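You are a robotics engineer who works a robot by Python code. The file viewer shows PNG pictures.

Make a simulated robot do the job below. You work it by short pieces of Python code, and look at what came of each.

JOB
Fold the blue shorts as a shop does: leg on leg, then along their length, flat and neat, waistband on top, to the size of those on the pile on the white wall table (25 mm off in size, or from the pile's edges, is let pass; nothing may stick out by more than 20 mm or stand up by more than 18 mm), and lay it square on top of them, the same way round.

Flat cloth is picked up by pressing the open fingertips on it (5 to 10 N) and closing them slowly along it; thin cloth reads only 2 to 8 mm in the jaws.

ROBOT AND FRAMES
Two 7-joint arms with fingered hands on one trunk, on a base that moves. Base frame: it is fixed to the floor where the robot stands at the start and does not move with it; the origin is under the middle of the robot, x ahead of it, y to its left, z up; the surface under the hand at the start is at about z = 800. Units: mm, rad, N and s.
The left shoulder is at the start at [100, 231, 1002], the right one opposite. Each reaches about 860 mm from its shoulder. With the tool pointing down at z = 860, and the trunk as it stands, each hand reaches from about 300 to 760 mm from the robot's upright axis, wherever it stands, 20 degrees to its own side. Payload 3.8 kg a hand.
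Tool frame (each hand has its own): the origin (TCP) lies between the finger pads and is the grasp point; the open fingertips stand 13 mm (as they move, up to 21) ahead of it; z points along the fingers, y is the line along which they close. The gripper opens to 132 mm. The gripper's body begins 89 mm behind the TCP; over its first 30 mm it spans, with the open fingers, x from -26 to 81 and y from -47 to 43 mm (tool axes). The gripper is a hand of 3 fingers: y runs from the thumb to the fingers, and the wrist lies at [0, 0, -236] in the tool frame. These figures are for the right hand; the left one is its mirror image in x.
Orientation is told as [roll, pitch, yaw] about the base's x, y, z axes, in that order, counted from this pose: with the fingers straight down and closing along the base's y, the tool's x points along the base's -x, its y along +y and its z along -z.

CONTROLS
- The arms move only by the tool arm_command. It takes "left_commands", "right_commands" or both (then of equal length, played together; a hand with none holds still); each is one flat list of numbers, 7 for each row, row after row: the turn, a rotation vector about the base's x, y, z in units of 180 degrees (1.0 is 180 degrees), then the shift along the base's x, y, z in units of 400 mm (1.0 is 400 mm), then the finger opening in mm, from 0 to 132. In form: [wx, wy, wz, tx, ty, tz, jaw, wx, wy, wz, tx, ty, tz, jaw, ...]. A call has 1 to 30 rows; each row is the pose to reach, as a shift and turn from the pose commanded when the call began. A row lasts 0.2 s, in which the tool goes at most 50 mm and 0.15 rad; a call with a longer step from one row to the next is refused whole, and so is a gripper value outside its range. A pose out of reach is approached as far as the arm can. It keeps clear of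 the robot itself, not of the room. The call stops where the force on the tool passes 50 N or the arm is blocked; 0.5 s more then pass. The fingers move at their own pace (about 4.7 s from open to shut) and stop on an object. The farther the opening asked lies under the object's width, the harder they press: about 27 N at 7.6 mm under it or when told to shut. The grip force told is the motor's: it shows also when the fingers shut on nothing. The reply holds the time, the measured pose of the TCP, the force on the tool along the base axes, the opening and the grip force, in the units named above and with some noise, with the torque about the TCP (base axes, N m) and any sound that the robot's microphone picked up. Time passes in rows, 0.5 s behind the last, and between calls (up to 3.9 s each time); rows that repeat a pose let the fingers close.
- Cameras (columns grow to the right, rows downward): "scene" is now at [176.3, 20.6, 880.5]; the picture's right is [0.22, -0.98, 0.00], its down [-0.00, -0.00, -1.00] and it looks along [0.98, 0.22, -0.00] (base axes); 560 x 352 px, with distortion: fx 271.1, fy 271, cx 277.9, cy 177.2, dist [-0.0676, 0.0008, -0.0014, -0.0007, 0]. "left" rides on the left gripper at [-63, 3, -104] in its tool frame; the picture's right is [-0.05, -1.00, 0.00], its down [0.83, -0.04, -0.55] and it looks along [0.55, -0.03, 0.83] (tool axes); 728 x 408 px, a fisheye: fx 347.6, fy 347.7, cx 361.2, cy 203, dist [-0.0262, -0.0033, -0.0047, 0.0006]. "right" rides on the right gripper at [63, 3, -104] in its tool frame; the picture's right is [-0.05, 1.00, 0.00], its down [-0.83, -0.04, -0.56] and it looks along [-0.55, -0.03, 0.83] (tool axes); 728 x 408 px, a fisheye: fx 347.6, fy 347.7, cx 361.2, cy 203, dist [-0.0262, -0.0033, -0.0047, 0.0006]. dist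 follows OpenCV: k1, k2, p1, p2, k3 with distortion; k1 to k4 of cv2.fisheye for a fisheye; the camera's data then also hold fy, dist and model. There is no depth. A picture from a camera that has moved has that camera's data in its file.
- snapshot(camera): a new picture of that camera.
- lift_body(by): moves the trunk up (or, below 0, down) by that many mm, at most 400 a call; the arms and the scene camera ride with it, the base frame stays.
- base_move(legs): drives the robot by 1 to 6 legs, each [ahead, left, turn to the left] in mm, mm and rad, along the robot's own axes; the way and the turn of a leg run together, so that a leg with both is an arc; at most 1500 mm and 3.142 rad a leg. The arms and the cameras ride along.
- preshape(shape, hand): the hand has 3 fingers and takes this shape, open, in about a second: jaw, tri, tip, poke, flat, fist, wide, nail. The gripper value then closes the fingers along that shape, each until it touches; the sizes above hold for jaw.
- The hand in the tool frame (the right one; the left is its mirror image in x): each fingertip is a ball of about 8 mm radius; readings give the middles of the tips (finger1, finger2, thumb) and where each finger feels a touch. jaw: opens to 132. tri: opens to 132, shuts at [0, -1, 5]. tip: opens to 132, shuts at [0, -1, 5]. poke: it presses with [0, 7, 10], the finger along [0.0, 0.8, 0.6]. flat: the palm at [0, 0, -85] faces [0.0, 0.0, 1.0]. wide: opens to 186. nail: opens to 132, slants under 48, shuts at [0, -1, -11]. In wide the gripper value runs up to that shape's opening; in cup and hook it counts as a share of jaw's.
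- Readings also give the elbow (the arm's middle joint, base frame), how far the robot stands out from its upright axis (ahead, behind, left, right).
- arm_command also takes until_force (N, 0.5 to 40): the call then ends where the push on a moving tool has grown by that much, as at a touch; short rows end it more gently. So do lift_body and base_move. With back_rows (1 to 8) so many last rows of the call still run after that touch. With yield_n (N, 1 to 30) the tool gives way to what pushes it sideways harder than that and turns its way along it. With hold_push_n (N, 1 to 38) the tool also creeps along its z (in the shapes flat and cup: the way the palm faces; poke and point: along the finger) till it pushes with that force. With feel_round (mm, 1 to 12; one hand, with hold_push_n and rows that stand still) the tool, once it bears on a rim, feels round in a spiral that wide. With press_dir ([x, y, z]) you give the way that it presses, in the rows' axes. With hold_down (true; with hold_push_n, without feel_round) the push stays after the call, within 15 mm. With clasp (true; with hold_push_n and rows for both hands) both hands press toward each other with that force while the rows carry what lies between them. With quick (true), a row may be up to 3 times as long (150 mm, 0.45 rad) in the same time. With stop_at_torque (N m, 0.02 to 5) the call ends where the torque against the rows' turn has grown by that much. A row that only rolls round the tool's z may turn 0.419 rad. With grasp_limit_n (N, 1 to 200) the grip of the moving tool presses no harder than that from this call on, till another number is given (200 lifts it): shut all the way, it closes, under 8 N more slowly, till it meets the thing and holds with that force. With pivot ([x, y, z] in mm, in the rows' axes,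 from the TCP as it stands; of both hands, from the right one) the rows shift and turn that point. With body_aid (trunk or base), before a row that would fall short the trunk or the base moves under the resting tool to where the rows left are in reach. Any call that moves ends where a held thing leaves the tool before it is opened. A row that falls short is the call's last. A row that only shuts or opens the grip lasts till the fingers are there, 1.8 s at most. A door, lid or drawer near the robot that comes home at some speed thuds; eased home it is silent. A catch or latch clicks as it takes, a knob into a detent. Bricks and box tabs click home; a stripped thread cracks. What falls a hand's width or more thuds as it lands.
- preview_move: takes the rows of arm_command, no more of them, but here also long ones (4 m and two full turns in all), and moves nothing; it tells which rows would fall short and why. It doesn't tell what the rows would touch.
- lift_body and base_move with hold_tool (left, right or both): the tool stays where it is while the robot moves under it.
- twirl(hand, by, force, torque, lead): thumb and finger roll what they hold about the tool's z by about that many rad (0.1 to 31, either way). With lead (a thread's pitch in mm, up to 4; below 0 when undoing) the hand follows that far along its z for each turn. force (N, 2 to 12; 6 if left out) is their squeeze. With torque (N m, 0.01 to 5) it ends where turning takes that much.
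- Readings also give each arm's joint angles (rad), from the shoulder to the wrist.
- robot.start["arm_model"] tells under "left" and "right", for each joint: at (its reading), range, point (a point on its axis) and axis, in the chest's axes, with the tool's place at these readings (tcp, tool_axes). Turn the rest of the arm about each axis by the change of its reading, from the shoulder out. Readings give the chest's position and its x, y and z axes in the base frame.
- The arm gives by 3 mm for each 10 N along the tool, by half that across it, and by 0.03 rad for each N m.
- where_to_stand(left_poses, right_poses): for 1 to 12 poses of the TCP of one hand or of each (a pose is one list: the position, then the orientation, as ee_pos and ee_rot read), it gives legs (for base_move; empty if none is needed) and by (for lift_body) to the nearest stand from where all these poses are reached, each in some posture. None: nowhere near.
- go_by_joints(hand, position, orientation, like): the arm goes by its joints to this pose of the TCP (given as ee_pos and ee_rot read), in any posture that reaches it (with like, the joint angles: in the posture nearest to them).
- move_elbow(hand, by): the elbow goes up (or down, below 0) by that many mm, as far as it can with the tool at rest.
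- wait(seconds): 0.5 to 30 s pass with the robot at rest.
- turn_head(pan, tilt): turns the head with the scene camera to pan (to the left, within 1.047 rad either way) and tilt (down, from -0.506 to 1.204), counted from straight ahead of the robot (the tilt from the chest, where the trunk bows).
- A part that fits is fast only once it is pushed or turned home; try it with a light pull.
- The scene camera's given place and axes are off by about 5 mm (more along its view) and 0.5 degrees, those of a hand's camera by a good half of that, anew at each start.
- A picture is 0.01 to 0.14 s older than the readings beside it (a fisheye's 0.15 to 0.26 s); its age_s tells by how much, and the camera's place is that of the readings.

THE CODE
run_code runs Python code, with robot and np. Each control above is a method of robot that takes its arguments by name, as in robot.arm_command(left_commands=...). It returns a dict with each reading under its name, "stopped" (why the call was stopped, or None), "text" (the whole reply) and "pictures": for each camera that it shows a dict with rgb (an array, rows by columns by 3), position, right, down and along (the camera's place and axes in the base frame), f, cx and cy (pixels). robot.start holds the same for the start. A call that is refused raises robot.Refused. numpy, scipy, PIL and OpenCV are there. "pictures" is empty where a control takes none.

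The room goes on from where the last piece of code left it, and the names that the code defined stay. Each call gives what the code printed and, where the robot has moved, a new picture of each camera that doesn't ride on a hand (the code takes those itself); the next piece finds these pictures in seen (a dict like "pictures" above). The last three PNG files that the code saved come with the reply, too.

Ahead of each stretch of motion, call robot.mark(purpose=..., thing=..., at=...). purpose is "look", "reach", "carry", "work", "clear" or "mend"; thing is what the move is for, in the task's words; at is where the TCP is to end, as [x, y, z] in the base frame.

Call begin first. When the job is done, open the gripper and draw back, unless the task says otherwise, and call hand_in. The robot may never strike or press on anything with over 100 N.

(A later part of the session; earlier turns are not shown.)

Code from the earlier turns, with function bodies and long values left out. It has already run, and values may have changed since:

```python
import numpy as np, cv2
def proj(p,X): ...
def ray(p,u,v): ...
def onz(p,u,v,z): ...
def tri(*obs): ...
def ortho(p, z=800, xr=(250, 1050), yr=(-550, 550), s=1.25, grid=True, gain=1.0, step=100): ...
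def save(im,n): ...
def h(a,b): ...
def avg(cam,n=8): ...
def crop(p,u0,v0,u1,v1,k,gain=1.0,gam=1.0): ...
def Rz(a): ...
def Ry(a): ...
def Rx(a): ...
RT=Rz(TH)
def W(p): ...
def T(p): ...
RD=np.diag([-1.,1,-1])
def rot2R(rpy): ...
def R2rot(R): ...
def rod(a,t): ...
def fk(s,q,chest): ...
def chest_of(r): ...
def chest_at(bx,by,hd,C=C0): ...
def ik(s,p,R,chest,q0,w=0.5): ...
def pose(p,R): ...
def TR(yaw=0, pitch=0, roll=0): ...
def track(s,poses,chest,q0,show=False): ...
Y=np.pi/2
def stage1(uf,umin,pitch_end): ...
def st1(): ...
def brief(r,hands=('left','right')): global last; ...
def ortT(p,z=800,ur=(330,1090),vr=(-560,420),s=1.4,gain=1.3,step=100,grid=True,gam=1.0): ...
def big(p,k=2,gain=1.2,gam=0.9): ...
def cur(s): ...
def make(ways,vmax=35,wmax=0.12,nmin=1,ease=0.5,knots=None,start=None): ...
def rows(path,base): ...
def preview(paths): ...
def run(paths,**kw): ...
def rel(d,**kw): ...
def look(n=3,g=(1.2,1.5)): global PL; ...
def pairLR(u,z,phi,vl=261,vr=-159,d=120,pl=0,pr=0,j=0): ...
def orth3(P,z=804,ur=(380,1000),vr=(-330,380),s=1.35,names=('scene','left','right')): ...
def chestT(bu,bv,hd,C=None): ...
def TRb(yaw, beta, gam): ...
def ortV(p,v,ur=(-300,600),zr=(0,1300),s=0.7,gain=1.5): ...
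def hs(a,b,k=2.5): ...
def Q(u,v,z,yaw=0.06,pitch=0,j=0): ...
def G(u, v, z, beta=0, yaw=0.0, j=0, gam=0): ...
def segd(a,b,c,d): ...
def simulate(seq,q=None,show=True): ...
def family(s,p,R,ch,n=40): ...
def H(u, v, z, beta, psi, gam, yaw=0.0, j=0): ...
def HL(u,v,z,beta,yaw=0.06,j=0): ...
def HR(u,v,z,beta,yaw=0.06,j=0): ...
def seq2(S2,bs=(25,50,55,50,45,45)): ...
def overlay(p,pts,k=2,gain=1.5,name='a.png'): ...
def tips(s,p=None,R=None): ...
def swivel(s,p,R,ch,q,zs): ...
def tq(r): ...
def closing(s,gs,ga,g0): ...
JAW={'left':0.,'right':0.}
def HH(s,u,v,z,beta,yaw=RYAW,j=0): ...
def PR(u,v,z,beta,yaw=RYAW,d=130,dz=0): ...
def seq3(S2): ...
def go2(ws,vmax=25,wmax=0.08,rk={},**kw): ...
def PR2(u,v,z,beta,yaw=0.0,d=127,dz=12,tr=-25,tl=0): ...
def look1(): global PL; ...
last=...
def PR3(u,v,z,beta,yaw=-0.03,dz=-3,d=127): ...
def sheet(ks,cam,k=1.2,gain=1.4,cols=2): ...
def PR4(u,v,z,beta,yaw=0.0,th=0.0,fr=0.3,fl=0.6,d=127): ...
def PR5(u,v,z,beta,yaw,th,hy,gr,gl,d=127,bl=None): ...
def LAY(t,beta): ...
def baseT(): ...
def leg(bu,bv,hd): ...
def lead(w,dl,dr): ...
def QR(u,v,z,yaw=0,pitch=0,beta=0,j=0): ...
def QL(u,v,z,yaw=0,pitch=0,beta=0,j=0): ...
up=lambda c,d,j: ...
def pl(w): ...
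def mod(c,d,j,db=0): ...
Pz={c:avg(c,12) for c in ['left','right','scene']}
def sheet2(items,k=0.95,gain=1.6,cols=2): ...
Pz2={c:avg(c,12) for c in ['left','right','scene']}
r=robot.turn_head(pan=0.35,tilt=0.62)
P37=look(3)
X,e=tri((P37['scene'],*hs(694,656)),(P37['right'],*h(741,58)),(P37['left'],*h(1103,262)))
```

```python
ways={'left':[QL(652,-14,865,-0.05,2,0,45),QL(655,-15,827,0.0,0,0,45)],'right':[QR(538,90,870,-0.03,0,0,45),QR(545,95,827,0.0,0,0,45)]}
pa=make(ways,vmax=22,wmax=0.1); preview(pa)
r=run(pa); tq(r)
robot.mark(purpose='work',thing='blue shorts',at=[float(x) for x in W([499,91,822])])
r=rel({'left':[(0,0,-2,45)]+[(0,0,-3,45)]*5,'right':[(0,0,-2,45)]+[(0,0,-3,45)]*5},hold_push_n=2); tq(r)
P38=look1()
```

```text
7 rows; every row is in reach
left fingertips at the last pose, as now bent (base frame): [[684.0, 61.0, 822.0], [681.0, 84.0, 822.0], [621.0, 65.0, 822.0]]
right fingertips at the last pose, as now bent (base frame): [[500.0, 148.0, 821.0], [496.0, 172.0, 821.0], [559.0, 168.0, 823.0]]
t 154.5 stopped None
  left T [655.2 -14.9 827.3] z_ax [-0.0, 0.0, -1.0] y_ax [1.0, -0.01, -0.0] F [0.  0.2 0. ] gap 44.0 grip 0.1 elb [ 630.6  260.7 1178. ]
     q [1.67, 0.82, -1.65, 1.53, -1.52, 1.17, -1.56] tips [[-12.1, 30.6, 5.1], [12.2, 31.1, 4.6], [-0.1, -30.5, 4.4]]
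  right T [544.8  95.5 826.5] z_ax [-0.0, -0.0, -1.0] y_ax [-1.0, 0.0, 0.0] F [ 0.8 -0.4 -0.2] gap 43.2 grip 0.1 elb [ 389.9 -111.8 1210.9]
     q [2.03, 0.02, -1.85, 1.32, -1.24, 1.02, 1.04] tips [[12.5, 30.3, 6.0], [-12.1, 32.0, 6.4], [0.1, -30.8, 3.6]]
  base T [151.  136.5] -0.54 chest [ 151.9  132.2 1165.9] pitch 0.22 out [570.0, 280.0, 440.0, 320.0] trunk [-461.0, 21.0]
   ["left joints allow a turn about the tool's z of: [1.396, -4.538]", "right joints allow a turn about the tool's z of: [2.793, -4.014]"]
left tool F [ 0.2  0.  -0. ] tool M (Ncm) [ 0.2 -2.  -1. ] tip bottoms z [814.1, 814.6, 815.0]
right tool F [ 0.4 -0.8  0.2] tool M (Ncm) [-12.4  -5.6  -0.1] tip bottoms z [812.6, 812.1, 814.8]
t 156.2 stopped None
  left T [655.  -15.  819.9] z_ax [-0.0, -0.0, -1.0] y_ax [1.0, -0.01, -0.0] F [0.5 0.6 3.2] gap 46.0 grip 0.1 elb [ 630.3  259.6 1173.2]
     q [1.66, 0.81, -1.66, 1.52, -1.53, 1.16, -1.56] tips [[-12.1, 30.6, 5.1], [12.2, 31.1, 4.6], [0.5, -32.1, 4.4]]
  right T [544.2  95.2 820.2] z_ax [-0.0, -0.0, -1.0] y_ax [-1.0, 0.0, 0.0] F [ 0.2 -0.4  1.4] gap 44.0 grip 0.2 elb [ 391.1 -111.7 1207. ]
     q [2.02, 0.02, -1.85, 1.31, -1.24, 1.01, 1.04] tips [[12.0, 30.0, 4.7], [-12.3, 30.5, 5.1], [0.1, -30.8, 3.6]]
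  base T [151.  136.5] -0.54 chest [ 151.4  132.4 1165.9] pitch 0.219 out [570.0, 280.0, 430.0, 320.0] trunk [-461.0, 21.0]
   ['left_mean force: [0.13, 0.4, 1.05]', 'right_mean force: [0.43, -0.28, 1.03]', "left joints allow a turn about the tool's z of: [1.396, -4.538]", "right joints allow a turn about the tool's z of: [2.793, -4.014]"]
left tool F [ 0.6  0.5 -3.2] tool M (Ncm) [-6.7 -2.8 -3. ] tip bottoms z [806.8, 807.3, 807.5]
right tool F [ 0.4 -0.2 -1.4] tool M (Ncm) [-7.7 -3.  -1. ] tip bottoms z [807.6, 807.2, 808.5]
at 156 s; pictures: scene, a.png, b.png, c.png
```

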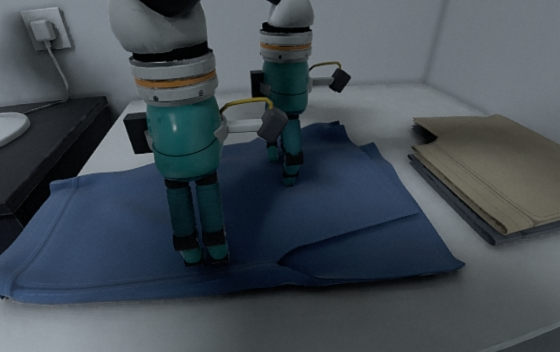

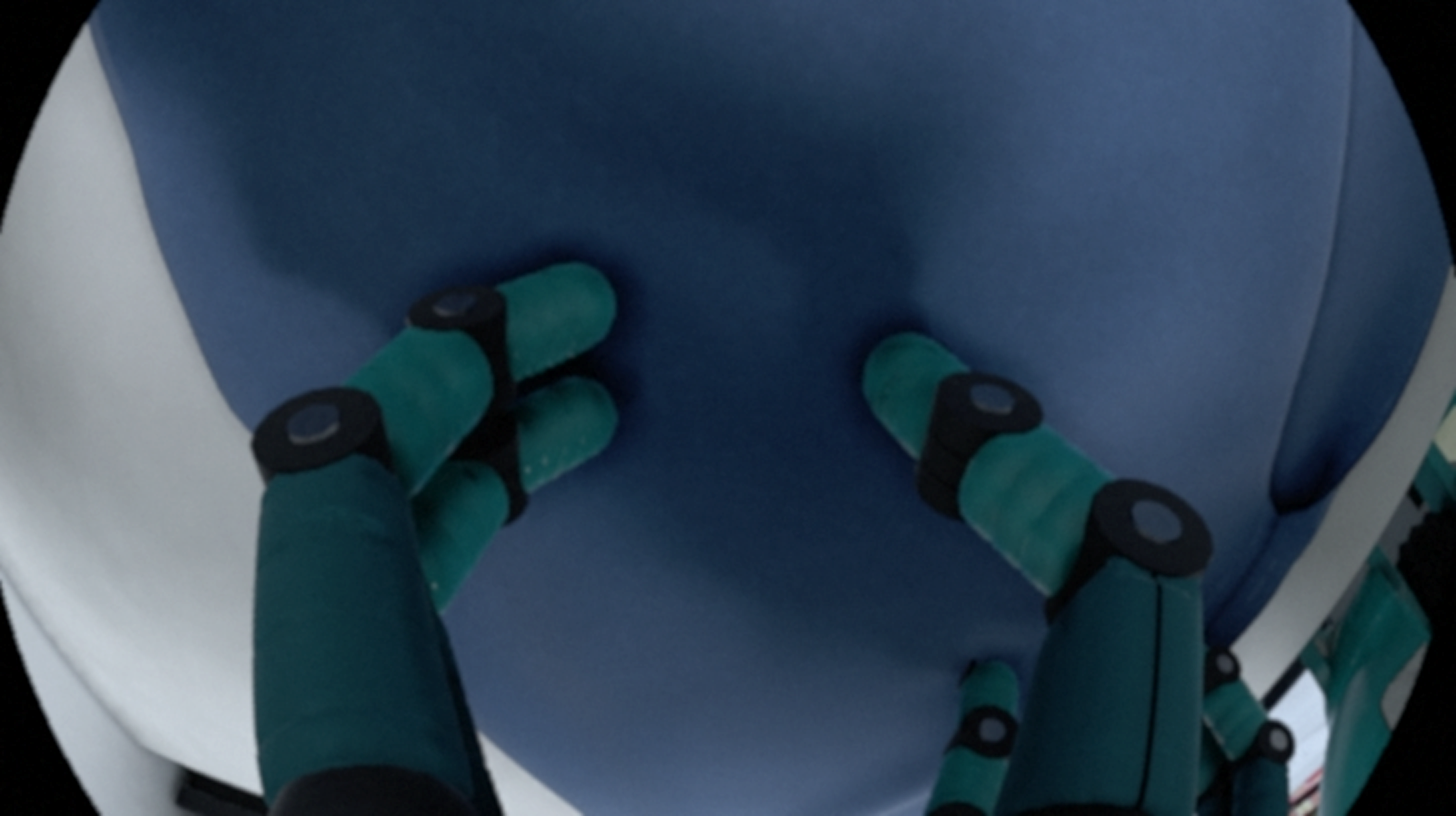

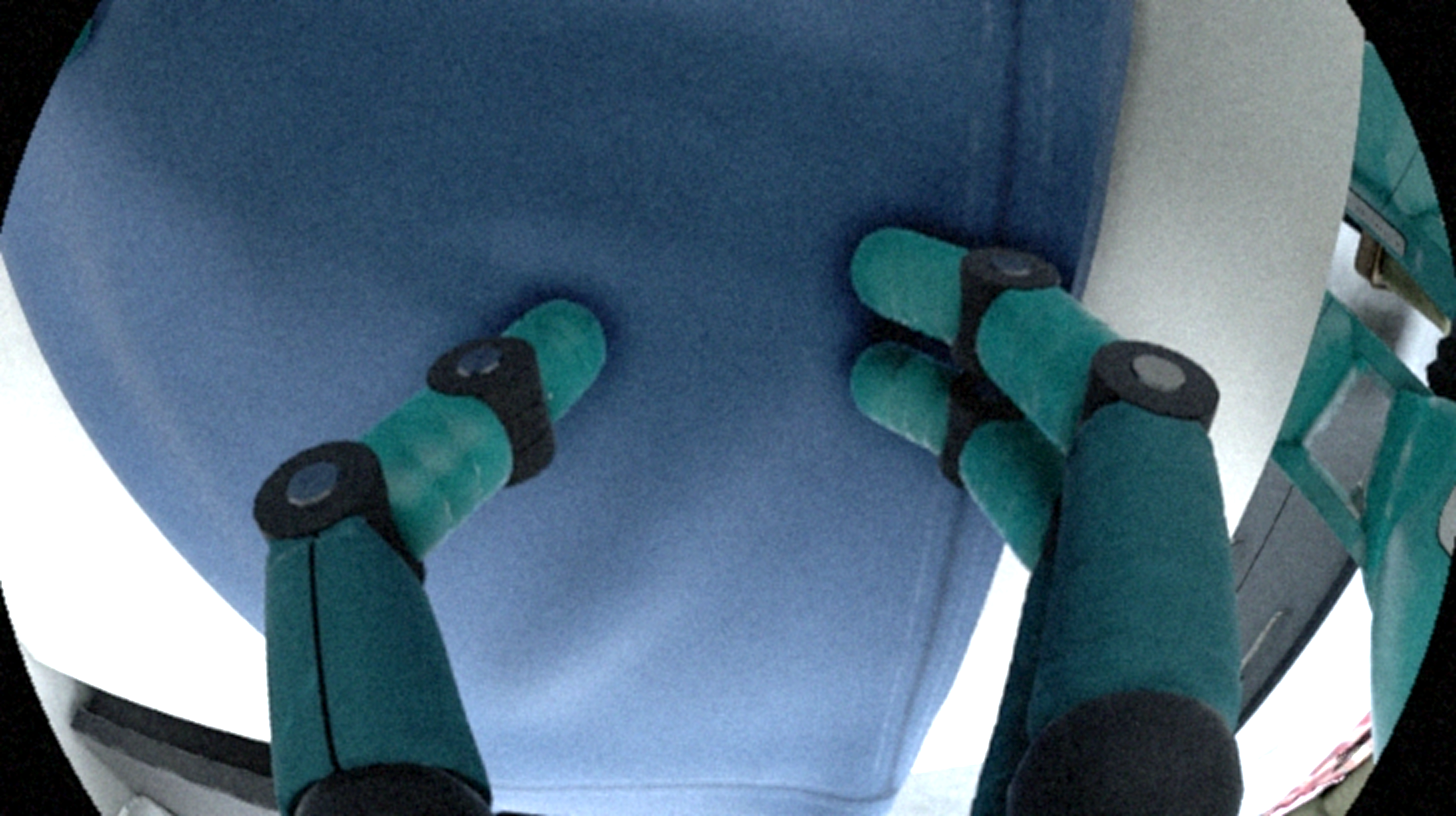

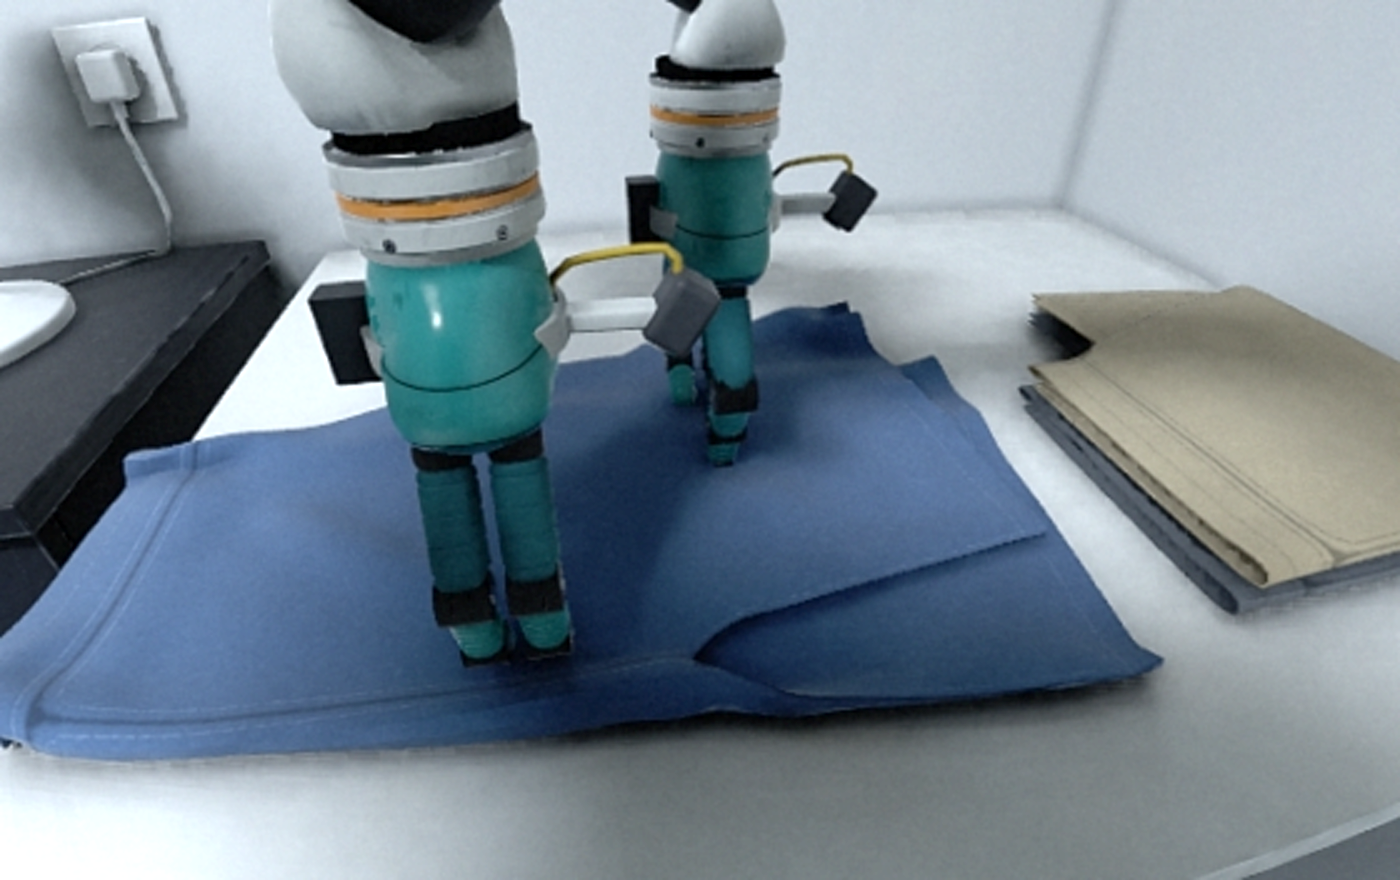

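```python
def drag(al,n,piv=(490,463),dz=(0,0)):
    o={}
    for s,z in zip(['left','right'],dz):
        p=T(cur(s)[0]); l=[]
        for t in np.arange(1,n+1)/n:
            t=0.6*t+0.4*(0.5-0.5*np.cos(np.pi*t)); c=np.array([piv[0],piv[1],p[2]])
            d=Rz(al*t)@(p-c)+c-p; d[2]=z*min(1,3*t)
            l+=[0,0,al*t/np.pi,*(W(d)/400),45]
        o[s+'_commands']=[float(x) for x in l]
    r=robot.arm_command(**o); brief(r); return r
r=drag(-0.082,9,dz=(0.3,0)); tq(r)
P39=look1()
```

```text
t 158.4 stopped None
  left T [615.4 -26.8 820.4] z_ax [0.0, -0.0, -1.0] y_ax [1.0, -0.08, 0.0] F [1.  0.2 1.9] gap 44.4 grip 0.0 elb [ 628.7  247.8 1175.1]
     q [1.67, 0.78, -1.66, 1.62, -1.57, 1.16, -1.49] tips [[-12.8, 30.4, 5.8], [12.2, 31.1, 4.6], [0.5, -32.1, 4.4]]
  right T [514.7  91.7 820.1] z_ax [-0.0, 0.0, -1.0] y_ax [-1.0, 0.08, 0.0] F [1.9 0.3 2. ] gap 45.2 grip 0.1 elb [ 388.5 -121.7 1224.1]
     q [2.06, 0.06, -1.88, 1.47, -1.28, 0.95, 1.23] tips [[12.0, 30.0, 4.7], [-11.8, 30.6, 5.6], [0.1, -30.8, 3.6]]
  base T [151.  136.5] -0.54 chest [ 151.8  132.3 1165.9] pitch 0.22 out [550.0, 280.0, 420.0, 320.0] trunk [-461.0, 21.0]
left tool F [ 0.3  1.  -1.9] tool M (Ncm) [-8.9 -1.4 -1. ] tip bottoms z [806.8, 808.0, 807.8]
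right tool F [-0.4 -1.9 -2. ] tool M (Ncm) [-13.7  -5.7   1. ] tip bottoms z [807.5, 806.6, 808.4]
at 158 s; pictures: scene, a.png, b.png, c.png
```

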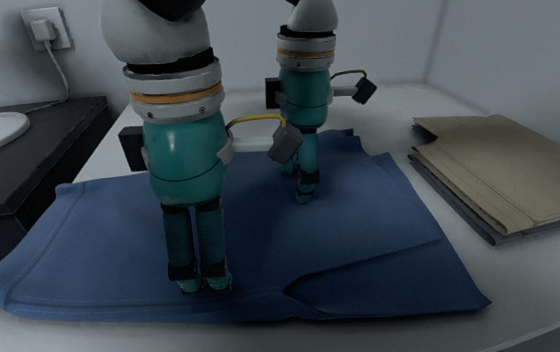

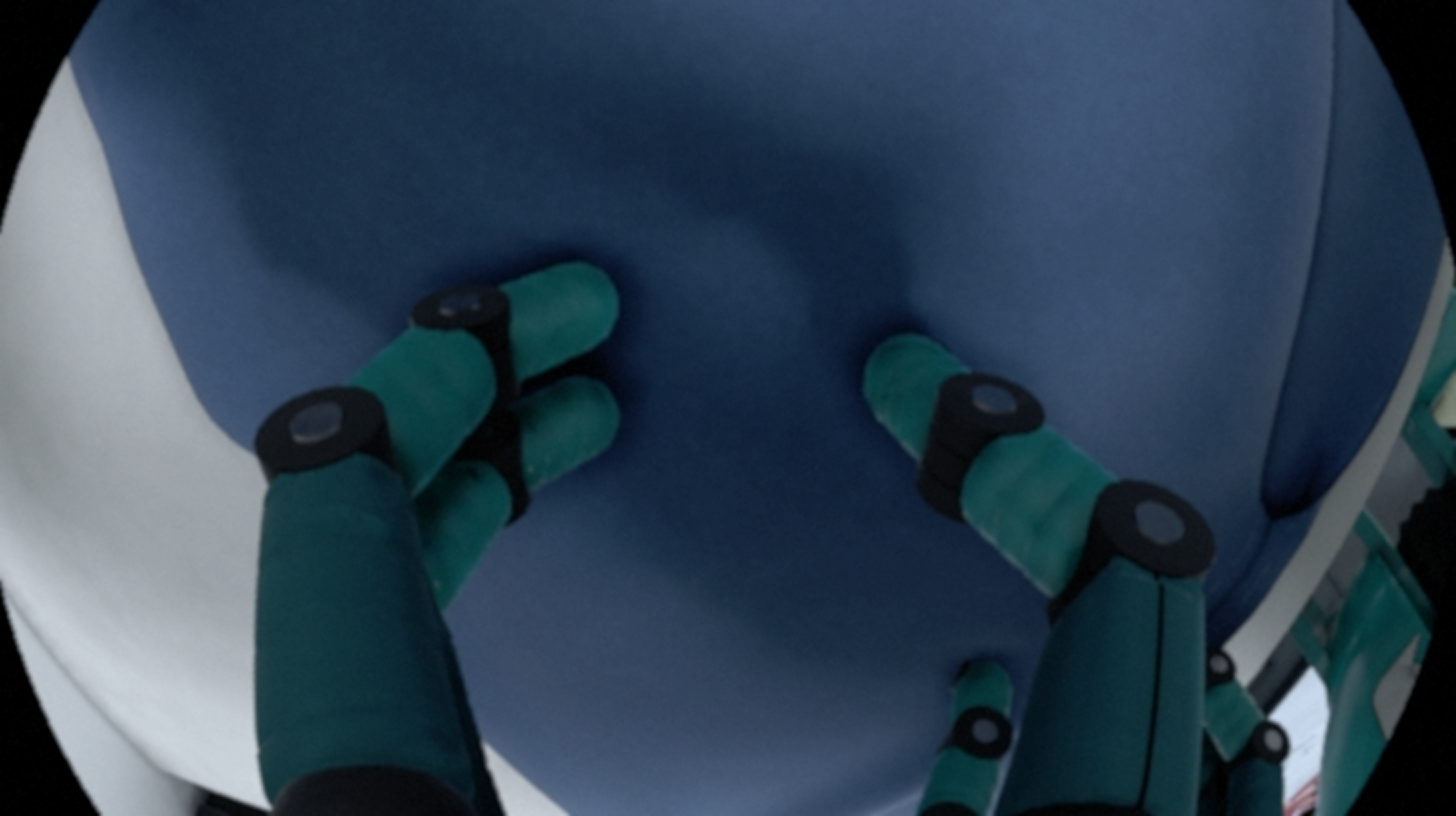

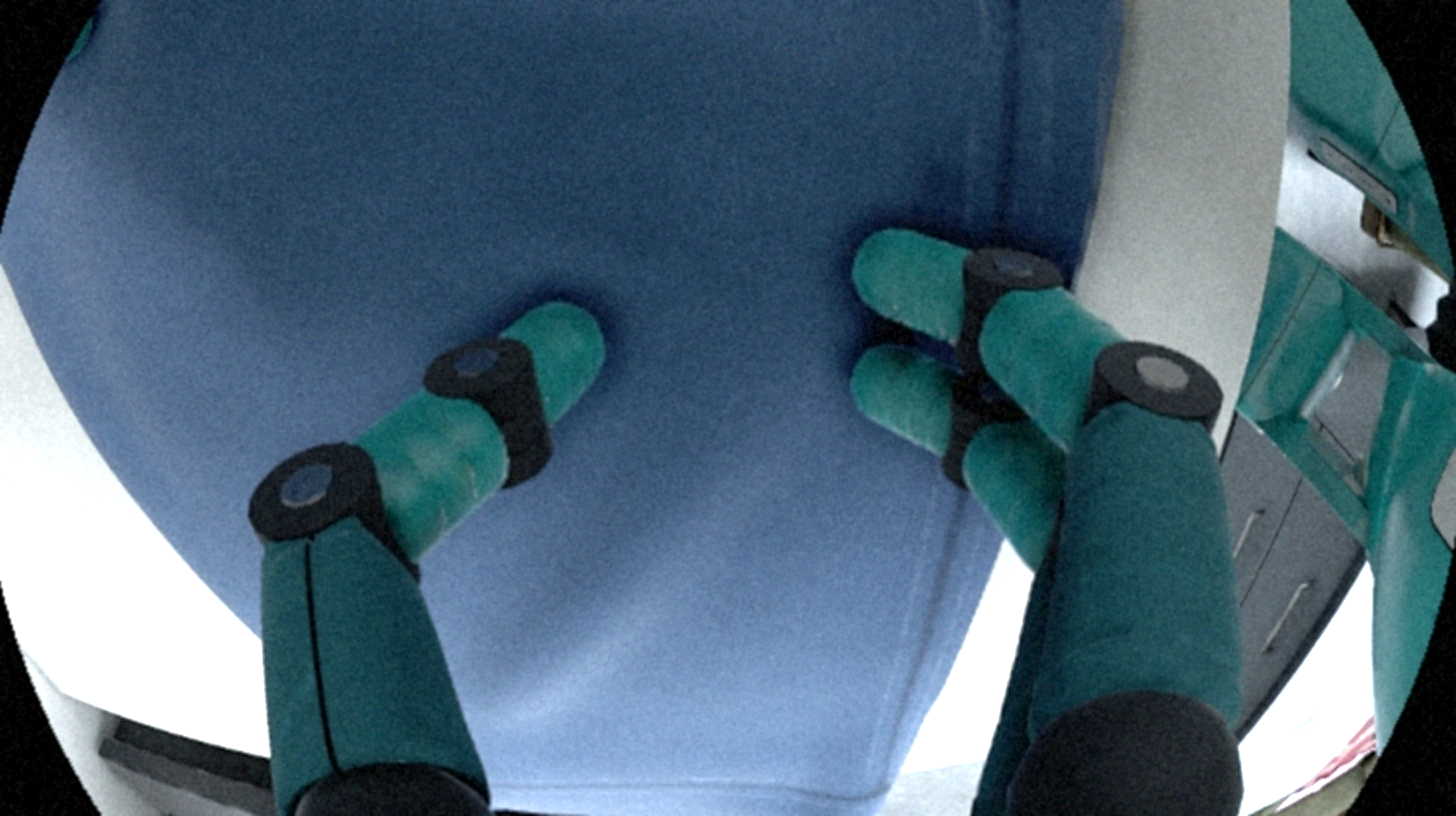

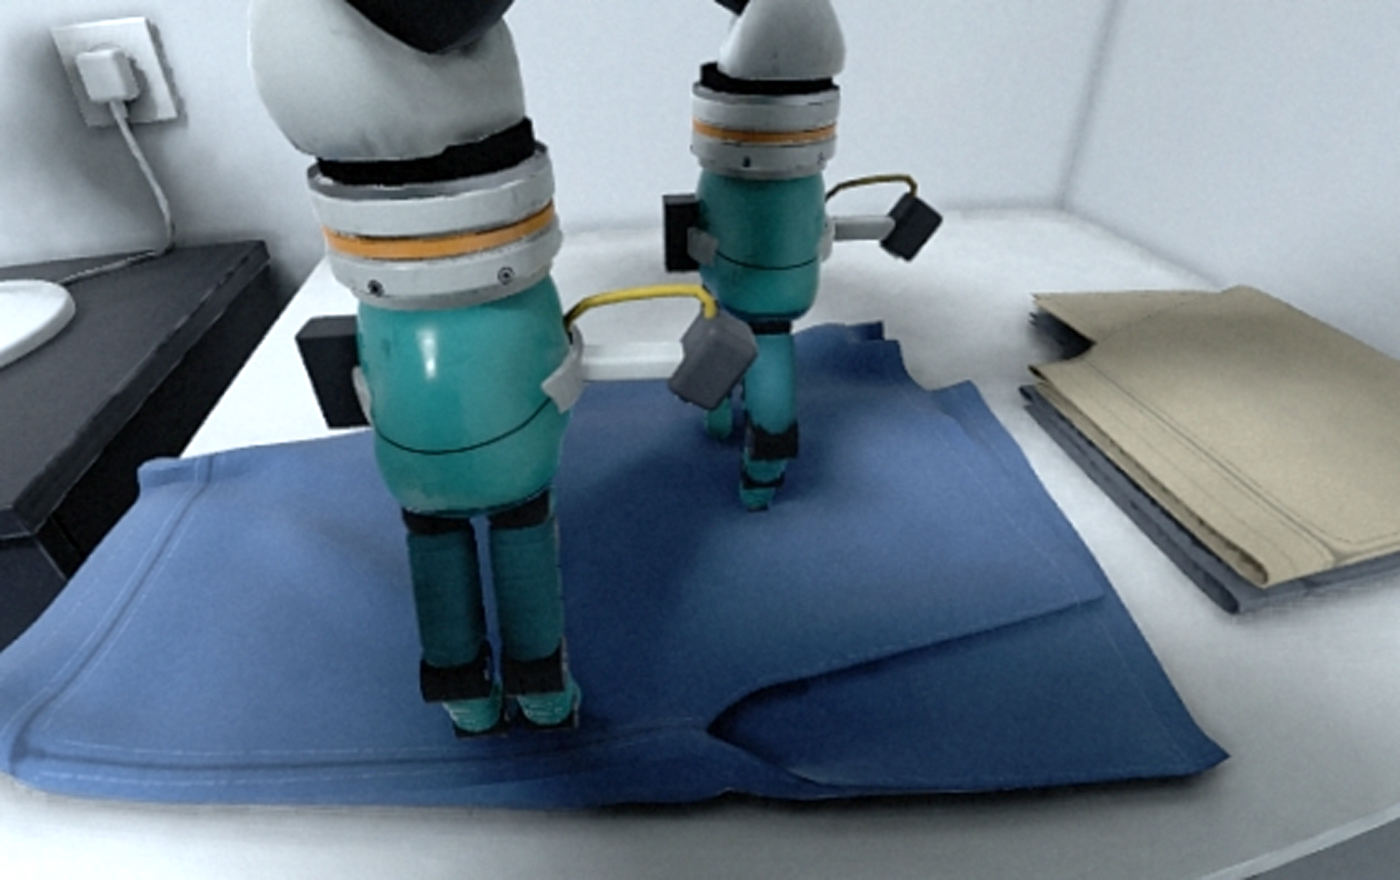

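```python
def drag(al,n,piv=(490,463),dz=(0,0),sh=(0,0),hands=('left','right'),**kw):
    o={}
    for s,z in zip(['left','right'],dz):
        if s not in hands: continue
        p=T(cur(s)[0]); l=[]
        for t in np.arange(1,n+1)/n:
            t=0.6*t+0.4*(0.5-0.5*np.cos(np.pi*t)); c=np.array([piv[0],piv[1],p[2]])
            d=Rz(al*t)@(p-c)+c-p+t*np.array([sh[0],sh[1],0]); d[2]=z*min(1,3*t)
            l+=[0,0,al*t/np.pi,*(W(d)/400),JAW[s]]
        o[s+'_commands']=[float(x) for x in l]
    r=robot.arm_command(**o,**kw); brief(r); return r
for P in (P38,P39): pass
print('before',T(onz(P38['scene'],*hs(1044,534),808)),T(onz(P38['scene'],*hs(1163,661),812)))
print('after',T(onz(P39['scene'],*hs(1100,598),808)),T(onz(P39['scene'],*hs(1228,757),812)))
robot.mark(purpose='mend',thing='blue shorts',at=[float(x) for x in W([572,95,820])])
r=drag(0.09,10,sh=(26,0),dz=(-0.2,-0.1)); tq(r)
P40=look(3)
save(ortT(P40['scene'],z=807,ur=(370,900),vr=(-260,380),s=2.0,gain=1.9,step=50),'a.png')
```

```text
before [ 531.4 -149.4  808. ] [ 452.1 -149.9  812. ]
after [ 489.7 -149.8  808. ] [ 411.3 -144.1  812. ]
t 160.9 stopped None
  left T [684.7 -13.5 820.1] z_ax [0.0, 0.0, -1.0] y_ax [1.0, 0.01, 0.0] F [-1.2  0.6  1.6] gap 45.2 grip 0.1 elb [ 630.2  258.5 1168. ]
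     q [1.64, 0.8, -1.64, 1.42, -1.5, 1.18, -1.65] tips [[-12.3, 30.8, 5.0], [12.2, 31.1, 4.6], [0.4, -31.2, 4.0]]
  right T [573.3  95.5 820.1] z_ax [-0.0, 0.0, -1.0] y_ax [-1.0, -0.01, 0.0] F [-0.6 -0.5  1.4] gap 44.4 grip 0.0 elb [ 392.3 -101.  1189.9]
     q [1.98, -0.03, -1.83, 1.14, -1.22, 1.07, 0.91] tips [[12.0, 30.0, 4.7], [-12.1, 30.4, 4.3], [-0.2, -31.9, 4.1]]
  base T [151.  136.5] -0.54 chest [ 151.3  132.3 1165.9] pitch 0.219 out [600.0, 280.0, 430.0, 320.0] trunk [-461.0, 21.0]
left tool F [ 0.6 -1.2 -1.6] tool M (Ncm) [-5.7 -2.8 -2. ] tip bottoms z [807.3, 807.7, 807.9]
right tool F [ 0.5  0.6 -1.4] tool M (Ncm) [-7.7 -3.1 -1. ] tip bottoms z [807.5, 808.0, 807.9]
at 161 s; pictures: scene, b.png, c.png, a.png
```

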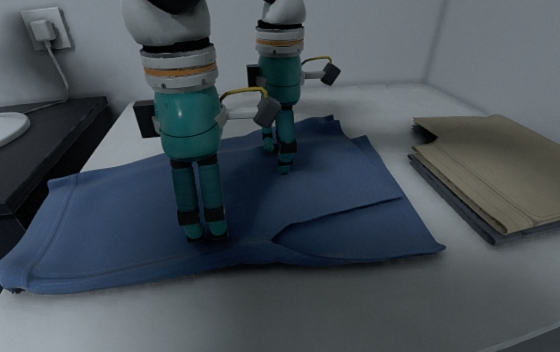

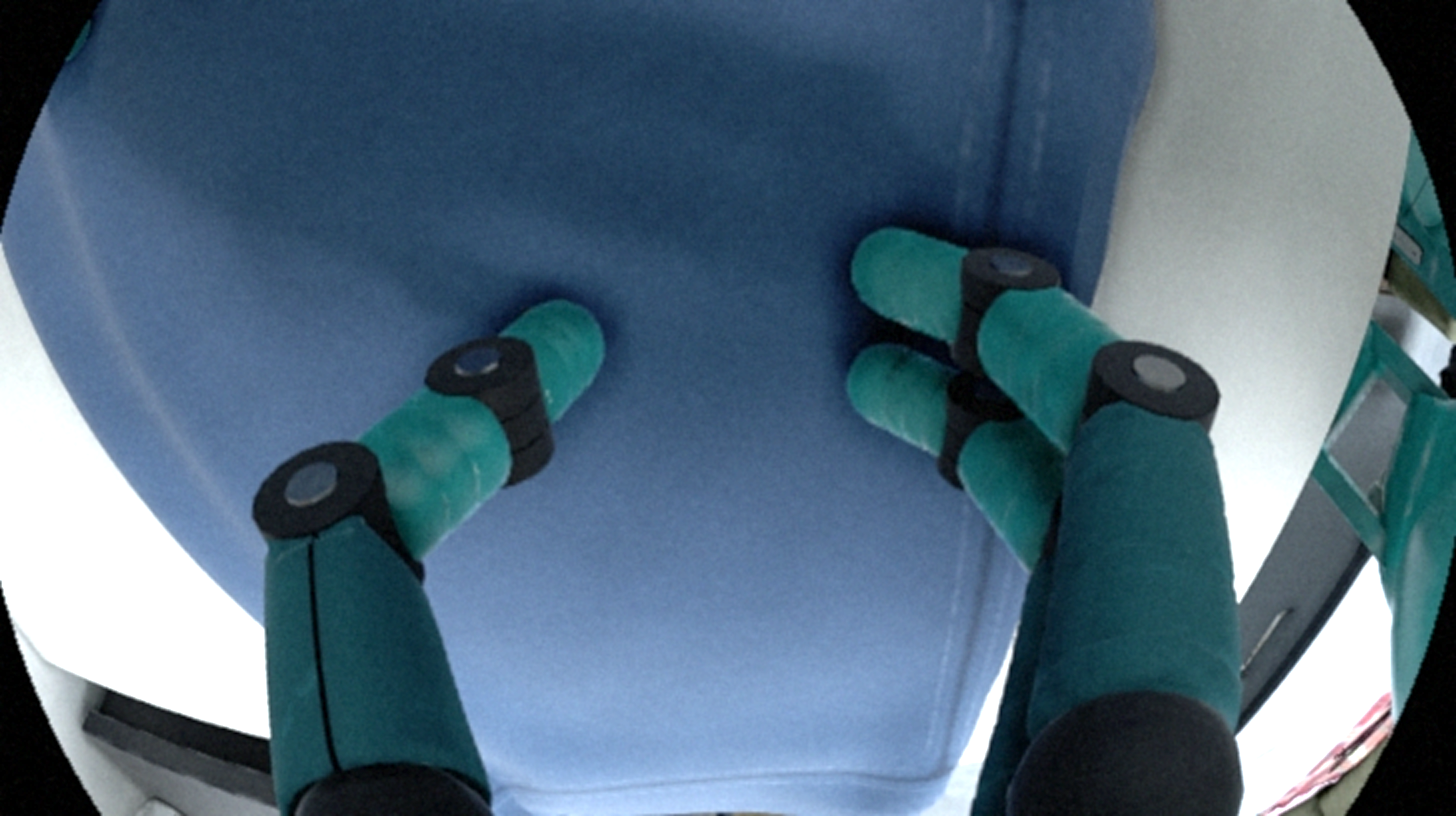

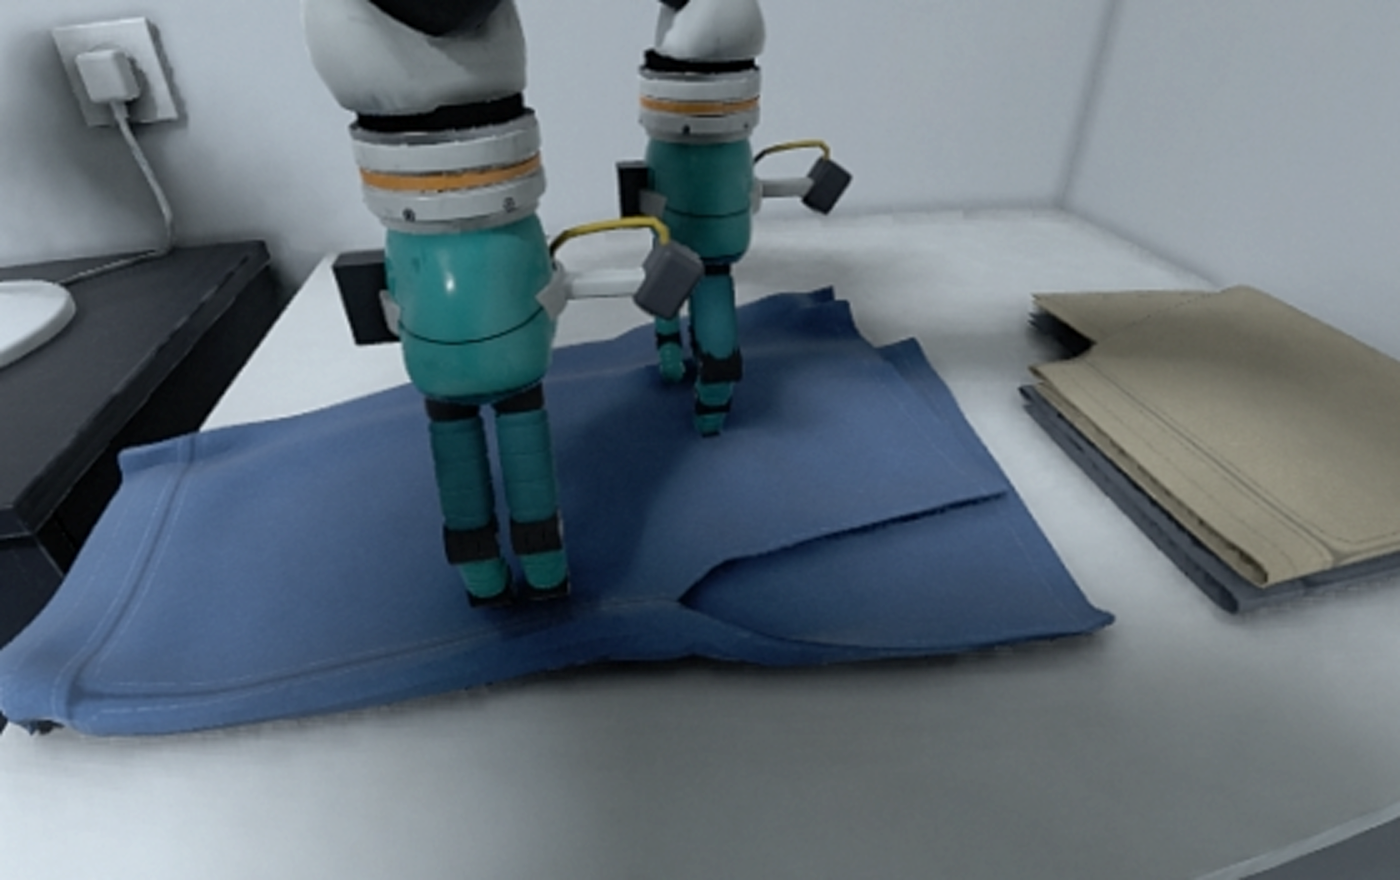

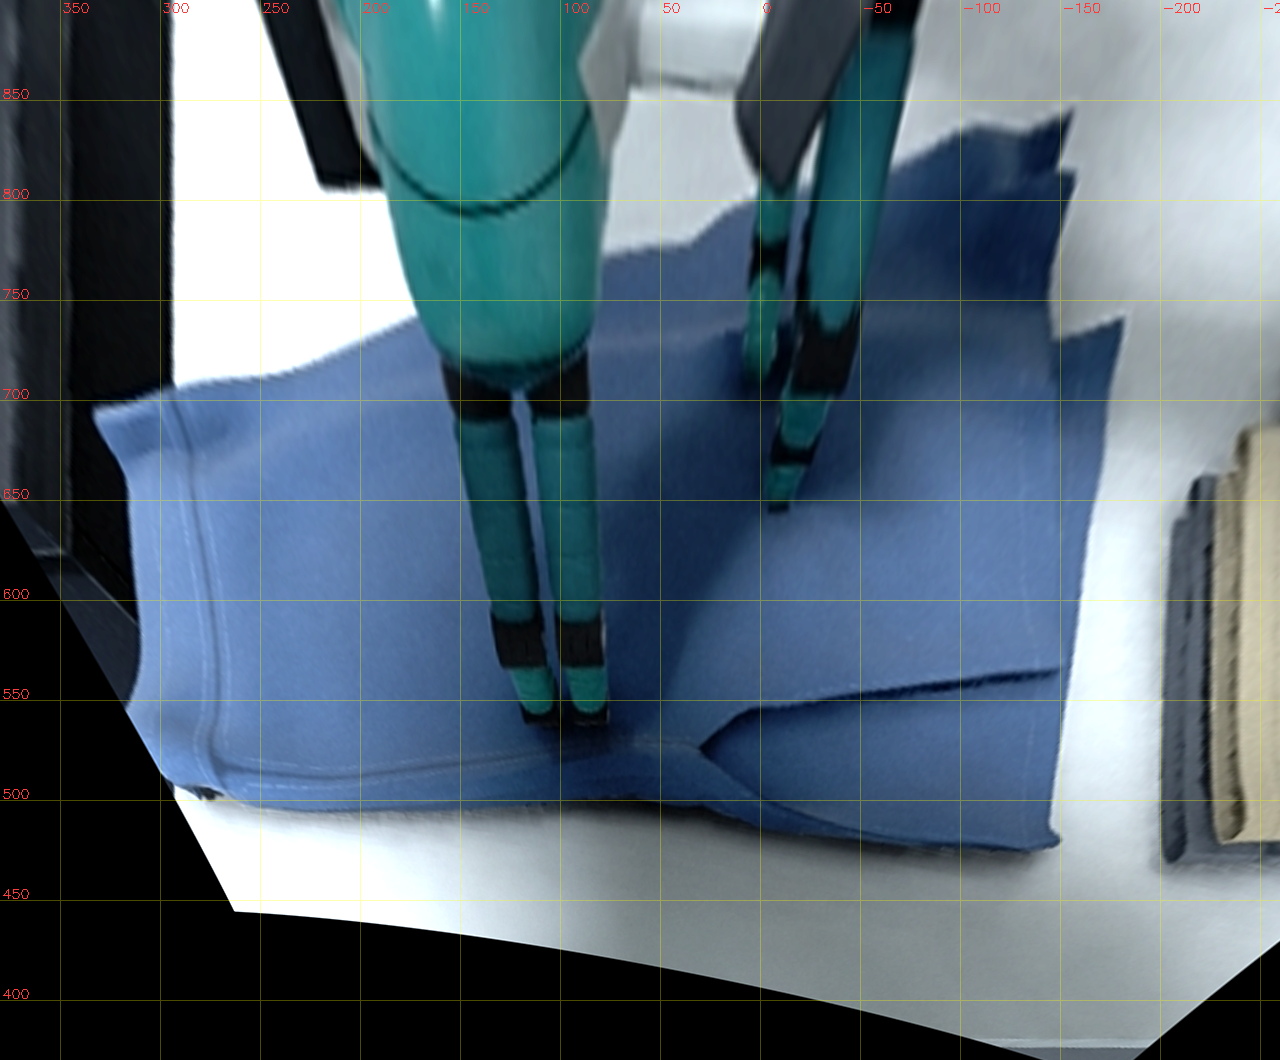

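```python
def atTip(w,s,k,X):
    # shift pose w so that tip k's middle is at table point X
    t=np.array(last[s+'_fingertips'][k]); return (W(X)-w[1]@t,w[1],w[2])
Sp=baseT()
for pt,be in [(-12,12),(-8,10),(-15,5),(-5,18)]:
    Lw=atTip(QL(0,0,0,-0.1,pt,be,45),'left',2,[714,-163,814])
    seq=[(Sp,Lw,QR(592,-5,822,0,-4,-6)),(Sp,Lw,QR(530,-12,822,-0.14,-4,-6))]
    print(pt,be,T(Lw[0])); print(simulate(seq))
```

```text
-12 12 [ 743.7 -164.2  824.3]
[150.97, 136.55, -0.54] [592.  -5. 822.] err 0 0 L [1.7, 0.4, -1.6, 0.8, -1.6, 1.0, -1.9] R [1.9, 0.3, -1.9, 1.3, -1.3, 0.9, 0.8] elbR [ 373. -197. 1200.] elbL [ 587.  152. 1135.] dd 88
[150.97, 136.55, -0.54] [530. -12. 822.] err 0 0 L [1.7, 0.4, -1.6, 0.8, -1.6, 1.0, -1.9] R [2.0, 0.4, -1.9, 1.7, -1.4, 0.8, 1.2] elbR [ 359. -221. 1235.] elbL [ 587.  152. 1135.] dd 148
{'e': np.float64(0.0007974691147511318), 'ev': np.float64(-220.8303441857231), 'q6': np.float64(1.0200166206266075), 'dd': np.float64(87.5168082649801)}
-8 10 [ 744.3 -165.   822.2]
[150.97, 136.55, -0.54] [592.  -5. 822.] err 0 0 L [1.6, 0.3, -1.5, 0.6, -1.5, 1.1, -2.1] R [1.9, 0.3, -1.9, 1.3, -1.3, 0.9, 0.8] elbR [ 373. -197. 1200.] elbL [ 570.  130. 1126.] dd 82
[150.97, 136.55, -0.54] [530. -12. 822.] err 0 0 L [1.6, 0.3, -1.5, 0.6, -1.5, 1.1, -2.1] R [2.0, 0.4, -1.9, 1.7, -1.4, 0.8, 1.2] elbR [ 359. -221. 1235.] elbL [ 570.  130. 1126.] dd 140
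{'e': np.float64(0.001841308073893498), 'ev': np.float64(-220.8303441857231), 'q6': np.float64(1.0200166206266075), 'dd': np.float64(82.4902386233899)}
-15 5 [ 743.  -165.3  825.9]
[150.97, 136.55, -0.54] [592.  -5. 822.] err 0 0 L [1.7, 0.3, -1.6, 0.7, -1.6, 1.1, -1.9] R [1.9, 0.3, -1.9, 1.3, -1.3, 0.9, 0.8] elbR [ 373. -197. 1200.] elbL [ 568.  123. 1136.] dd 67
[150.97, 136.55, -0.54] [530. -12. 822.] err 0 0 L [1.7, 0.3, -1.6, 0.7, -1.6, 1.1, -1.9] R [2.0, 0.4, -1.9, 1.7, -1.4, 0.8, 1.2] elbR [ 359. -221. 1235.] elbL [ 568.  123. 1136.] dd 124
{'e': np.float64(0.0012129795578197059), 'ev': np.float64(-220.8303441857231), 'q6': np.float64(1.0200166206266075), 'dd': np.float64(66.8746875351595)}
-5 18 [ 744.7 -164.4  820.5]
[150.97, 136.55, -0.54] [592.  -5. 822.] err 0 0 L [1.6, 0.4, -1.5, 0.7, -1.4, 1.0, -2.1] R [1.9, 0.3, -1.9, 1.3, -1.3, 0.9, 0.8] elbR [ 373. -197. 1200.] elbL [ 590.  163. 1120.] dd 109
[150.97, 136.55, -0.54] [530. -12. 822.] err 0 0 L [1.6, 0.4, -1.5, 0.7, -1.4, 1.0, -2.1] R [2.0, 0.4, -1.9, 1.7, -1.4, 0.8, 1.2] elbR [ 359. -221. 1235.] elbL [ 590.  163. 1120.] dd 168
{'e': np.float64(0.0012011211982054398), 'ev': np.float64(-220.8303441857231), 'q6': np.float64(1.0200166206266075), 'dd': np.float64(102.04884600801758)}
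at 161 s; pictures: none, as the robot has not moved
```

```python
for pt,be in [(-7,24),(-6,28)]:
    Lw=atTip(QL(0,0,0,-0.1,pt,be,45),'left',2,[714,-163,814])
    seq=[(Sp,Lw,QR(590,-5,822,0,-4,-3))]
    print(pt,be,T(Lw[0]),[T(Lw[0]+Lw[1]@np.array(t)).tolist() for t in last['left_fingertips']]); print(simulate(seq))
Lw=atTip(QL(0,0,0,-0.1,-7,24,45),'left',2,[714,-163,836])
ways={'left':[up(cur('left'),[2,-4,22],45),QL(715,-90,862,-0.05,-4,12,45),Lw],'right':[up(cur('right'),[0,-2,22],45),QR(582,45,855,0,-3,-2,45),QR(590,-5,834,0,-4,-3,45)]}
pa=make(ways,vmax=24,wmax=0.1,knots=[0,2,6,10]); preview(pa)
```

```text
-7 24 [ 744.6 -163.3  821.3] [[774.4599298134704, -178.04354752938394, 825.1614768145374], [776.9597656836166, -155.62288849198896, 815.5925234260415], [714.0000000000002, -163.00000000000003, 814.0000000000005]]
[150.97, 136.55, -0.54] [590.  -5. 822.] err 0 0 L [1.6, 0.5, -1.5, 0.9, -1.5, 0.9, -2.0] R [1.9, 0.3, -1.9, 1.3, -1.3, 0.9, 0.8] elbR [ 376. -186. 1206.] elbL [ 606.  196. 1119.] dd 119
{'e': np.float64(0.0006690814407989787), 'ev': np.float64(-186.4916730859081), 'q6': np.float64(1.0265368167974478), 'dd': np.float64(102.1260908534127)}
-6 28 [ 744.8 -163.   820.6] [[774.5939777841978, -177.76084601284273, 824.8063537455201], [777.0289739662363, -156.06183747420508, 813.6832326891985], [714.0000000000002, -163.00000000000003, 814.0000000000005]]
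[150.97, 136.55, -0.54] [590.  -5. 822.] err 0 0 L [1.5, 0.6, -1.4, 1.0, -1.5, 0.8, -2.0] R [1.9, 0.3, -1.9, 1.3, -1.3, 0.9, 0.8] elbR [ 376. -186. 1206.] elbL [ 610.  210. 1112.] dd 129
{'e': np.float64(0.0006759404353461261), 'ev': np.float64(-186.4916730859081), 'q6': np.float64(1.0265368167974478), 'dd': np.float64(103.2455886430838)}
14 rows; every row is in reach
left fingertips at the last pose, as now bent (base frame): [[791.0, -78.0, 846.0], [791.0, -56.0, 837.0], [729.0, -71.0, 836.0]]
right fingertips at the last pose, as now bent (base frame): [[558.0, 55.0, 826.0], [555.0, 79.0, 827.0], [618.0, 75.0, 832.0]]
at 161 s; pictures: scene
```

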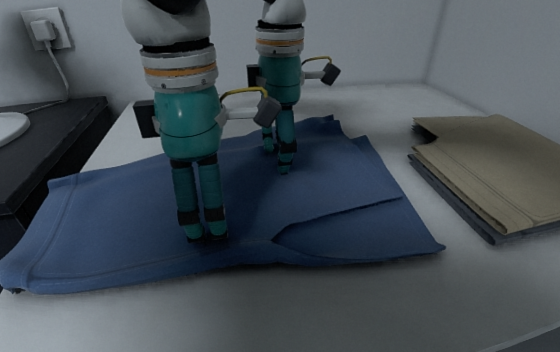

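```python
def QL2(u,v,z,yaw=0,pitch=0,beta=0,j=0): return (W([u,v,z]),RT@Rx(-np.radians(beta))@Ry(np.radians(pitch))@Rz(yaw-Y)@RD,j)
Lw=atTip(QL2(0,0,0,-0.45,-4,24,45),'left',2,[714,-163,836])
print(T(Lw[0]),[T(Lw[0]+Lw[1]@np.array(t)).round().tolist() for t in last['left_fingertips']])
print(simulate([(Sp,up(Lw,[0,0,-24],45),QR(590,-5,822,0,-4,-3))]))
ways={'left':[up(cur('left'),[2,-4,22],45),QL2(715,-100,864,-0.22,-2,13,45),Lw],'right':[up(cur('right'),[0,-2,22],45),QR(578,55,855,0,-3,-2,45),QR(590,-5,834,0,-4,-3,45)]}
pa=make(ways,vmax=24,wmax=0.1,knots=[0,2,6,10])
t=robot.preview_move(**{s+'_commands':rows(p,cur(s)) for s,p in pa.items()})['text']; print(t[:200])
if 'every row is in reach' in t:
    robot.mark(purpose='reach',thing='blue shorts',at=[float(x) for x in Lw[0]-[0,0,24]])
    r=run(pa); tq(r); P41=look(3)
    save(ortT(P41['left'],z=806,ur=(600,900),vr=(-300,50),s=3.0,gain=1.8,step=50),'b.png')
    print([T(x).round(1).tolist() for x in tips('left')])
```

```text
[ 741.6 -173.3  847.1] [[764.0, -197.0, 854.0], [775.0, -177.0, 846.0], [714.0, -163.0, 836.0]]
[150.97, 136.55, -0.54] [590.  -5. 822.] err 0 0 L [1.6, 0.5, -1.4, 0.9, -1.5, 0.9, -2.4] R [1.9, 0.3, -1.9, 1.3, -1.3, 0.9, 0.8] elbR [ 376. -186. 1206.] elbL [ 600.  183. 1117.] dd 112
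{'e': np.float64(0.0010820006474274045), 'ev': np.float64(-186.4916730859081), 'q6': np.float64(1.0265368167974478), 'dd': np.float64(99.95113104102857)}
every row is in reach
left fingertips at the last pose, as now bent (base frame): [[783.0, -98.0, 853.0], [791.0, -77.0, 845.0], [729.0, -71.0, 836.0]]
right fingertips at the last pose, as now bent (
t 164.5 stopped None
  left T [ 741.5 -173.2  846. ] z_ax [0.07, -0.4, -0.91] y_ax [0.9, -0.38, 0.23] F [-0.1  0.2 -0.8] gap 45.2 grip 0.0 elb [ 606.8  188.2 1129.9]
     q [1.59, 0.55, -1.43, 0.93, -1.48, 0.92, -2.36] tips [[-12.3, 30.8, 5.0], [11.7, 30.0, 5.0], [0.5, -32.2, 3.5]]
  right T [590.5  -4.9 833.9] z_ax [0.07, 0.05, -1.0] y_ax [-1.0, 0.0, -0.07] F [ 0.4 -0.2 -0.4] gap 44.8 grip 0.1 elb [ 375.9 -189.4 1211.1]
     q [1.96, 0.26, -1.86, 1.34, -1.29, 0.96, 0.84] tips [[12.6, 31.4, 5.2], [-12.2, 31.0, 4.4], [-0.4, -31.3, 3.7]]
  base T [151.  136.5] -0.54 chest [ 151.8  132.1 1165.9] pitch 0.22 out [720.0, 280.0, 360.0, 310.0] trunk [-461.0, 21.0]
   ["left joints allow a turn about the tool's z of: [0.524, -5.411]", "right joints allow a turn about the tool's z of: [2.793, -3.84]"]
left tool F [ 0.4 -0.3  0.6] tool M (Ncm) [-5.7 -7.1  4.7] tip bottoms z [844.8, 836.5, 827.1]
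right tool F [ 0.3 -0.3  0.4] tool M (Ncm) [-5.8 -1.8  0.4] tip bottoms z [817.9, 820.0, 824.4]
[[764.0, -197.0, 852.8], [773.8, -176.7, 844.5], [713.1, -162.0, 835.1]]
at 164 s; pictures: scene, a.png, c.png, b.png
```

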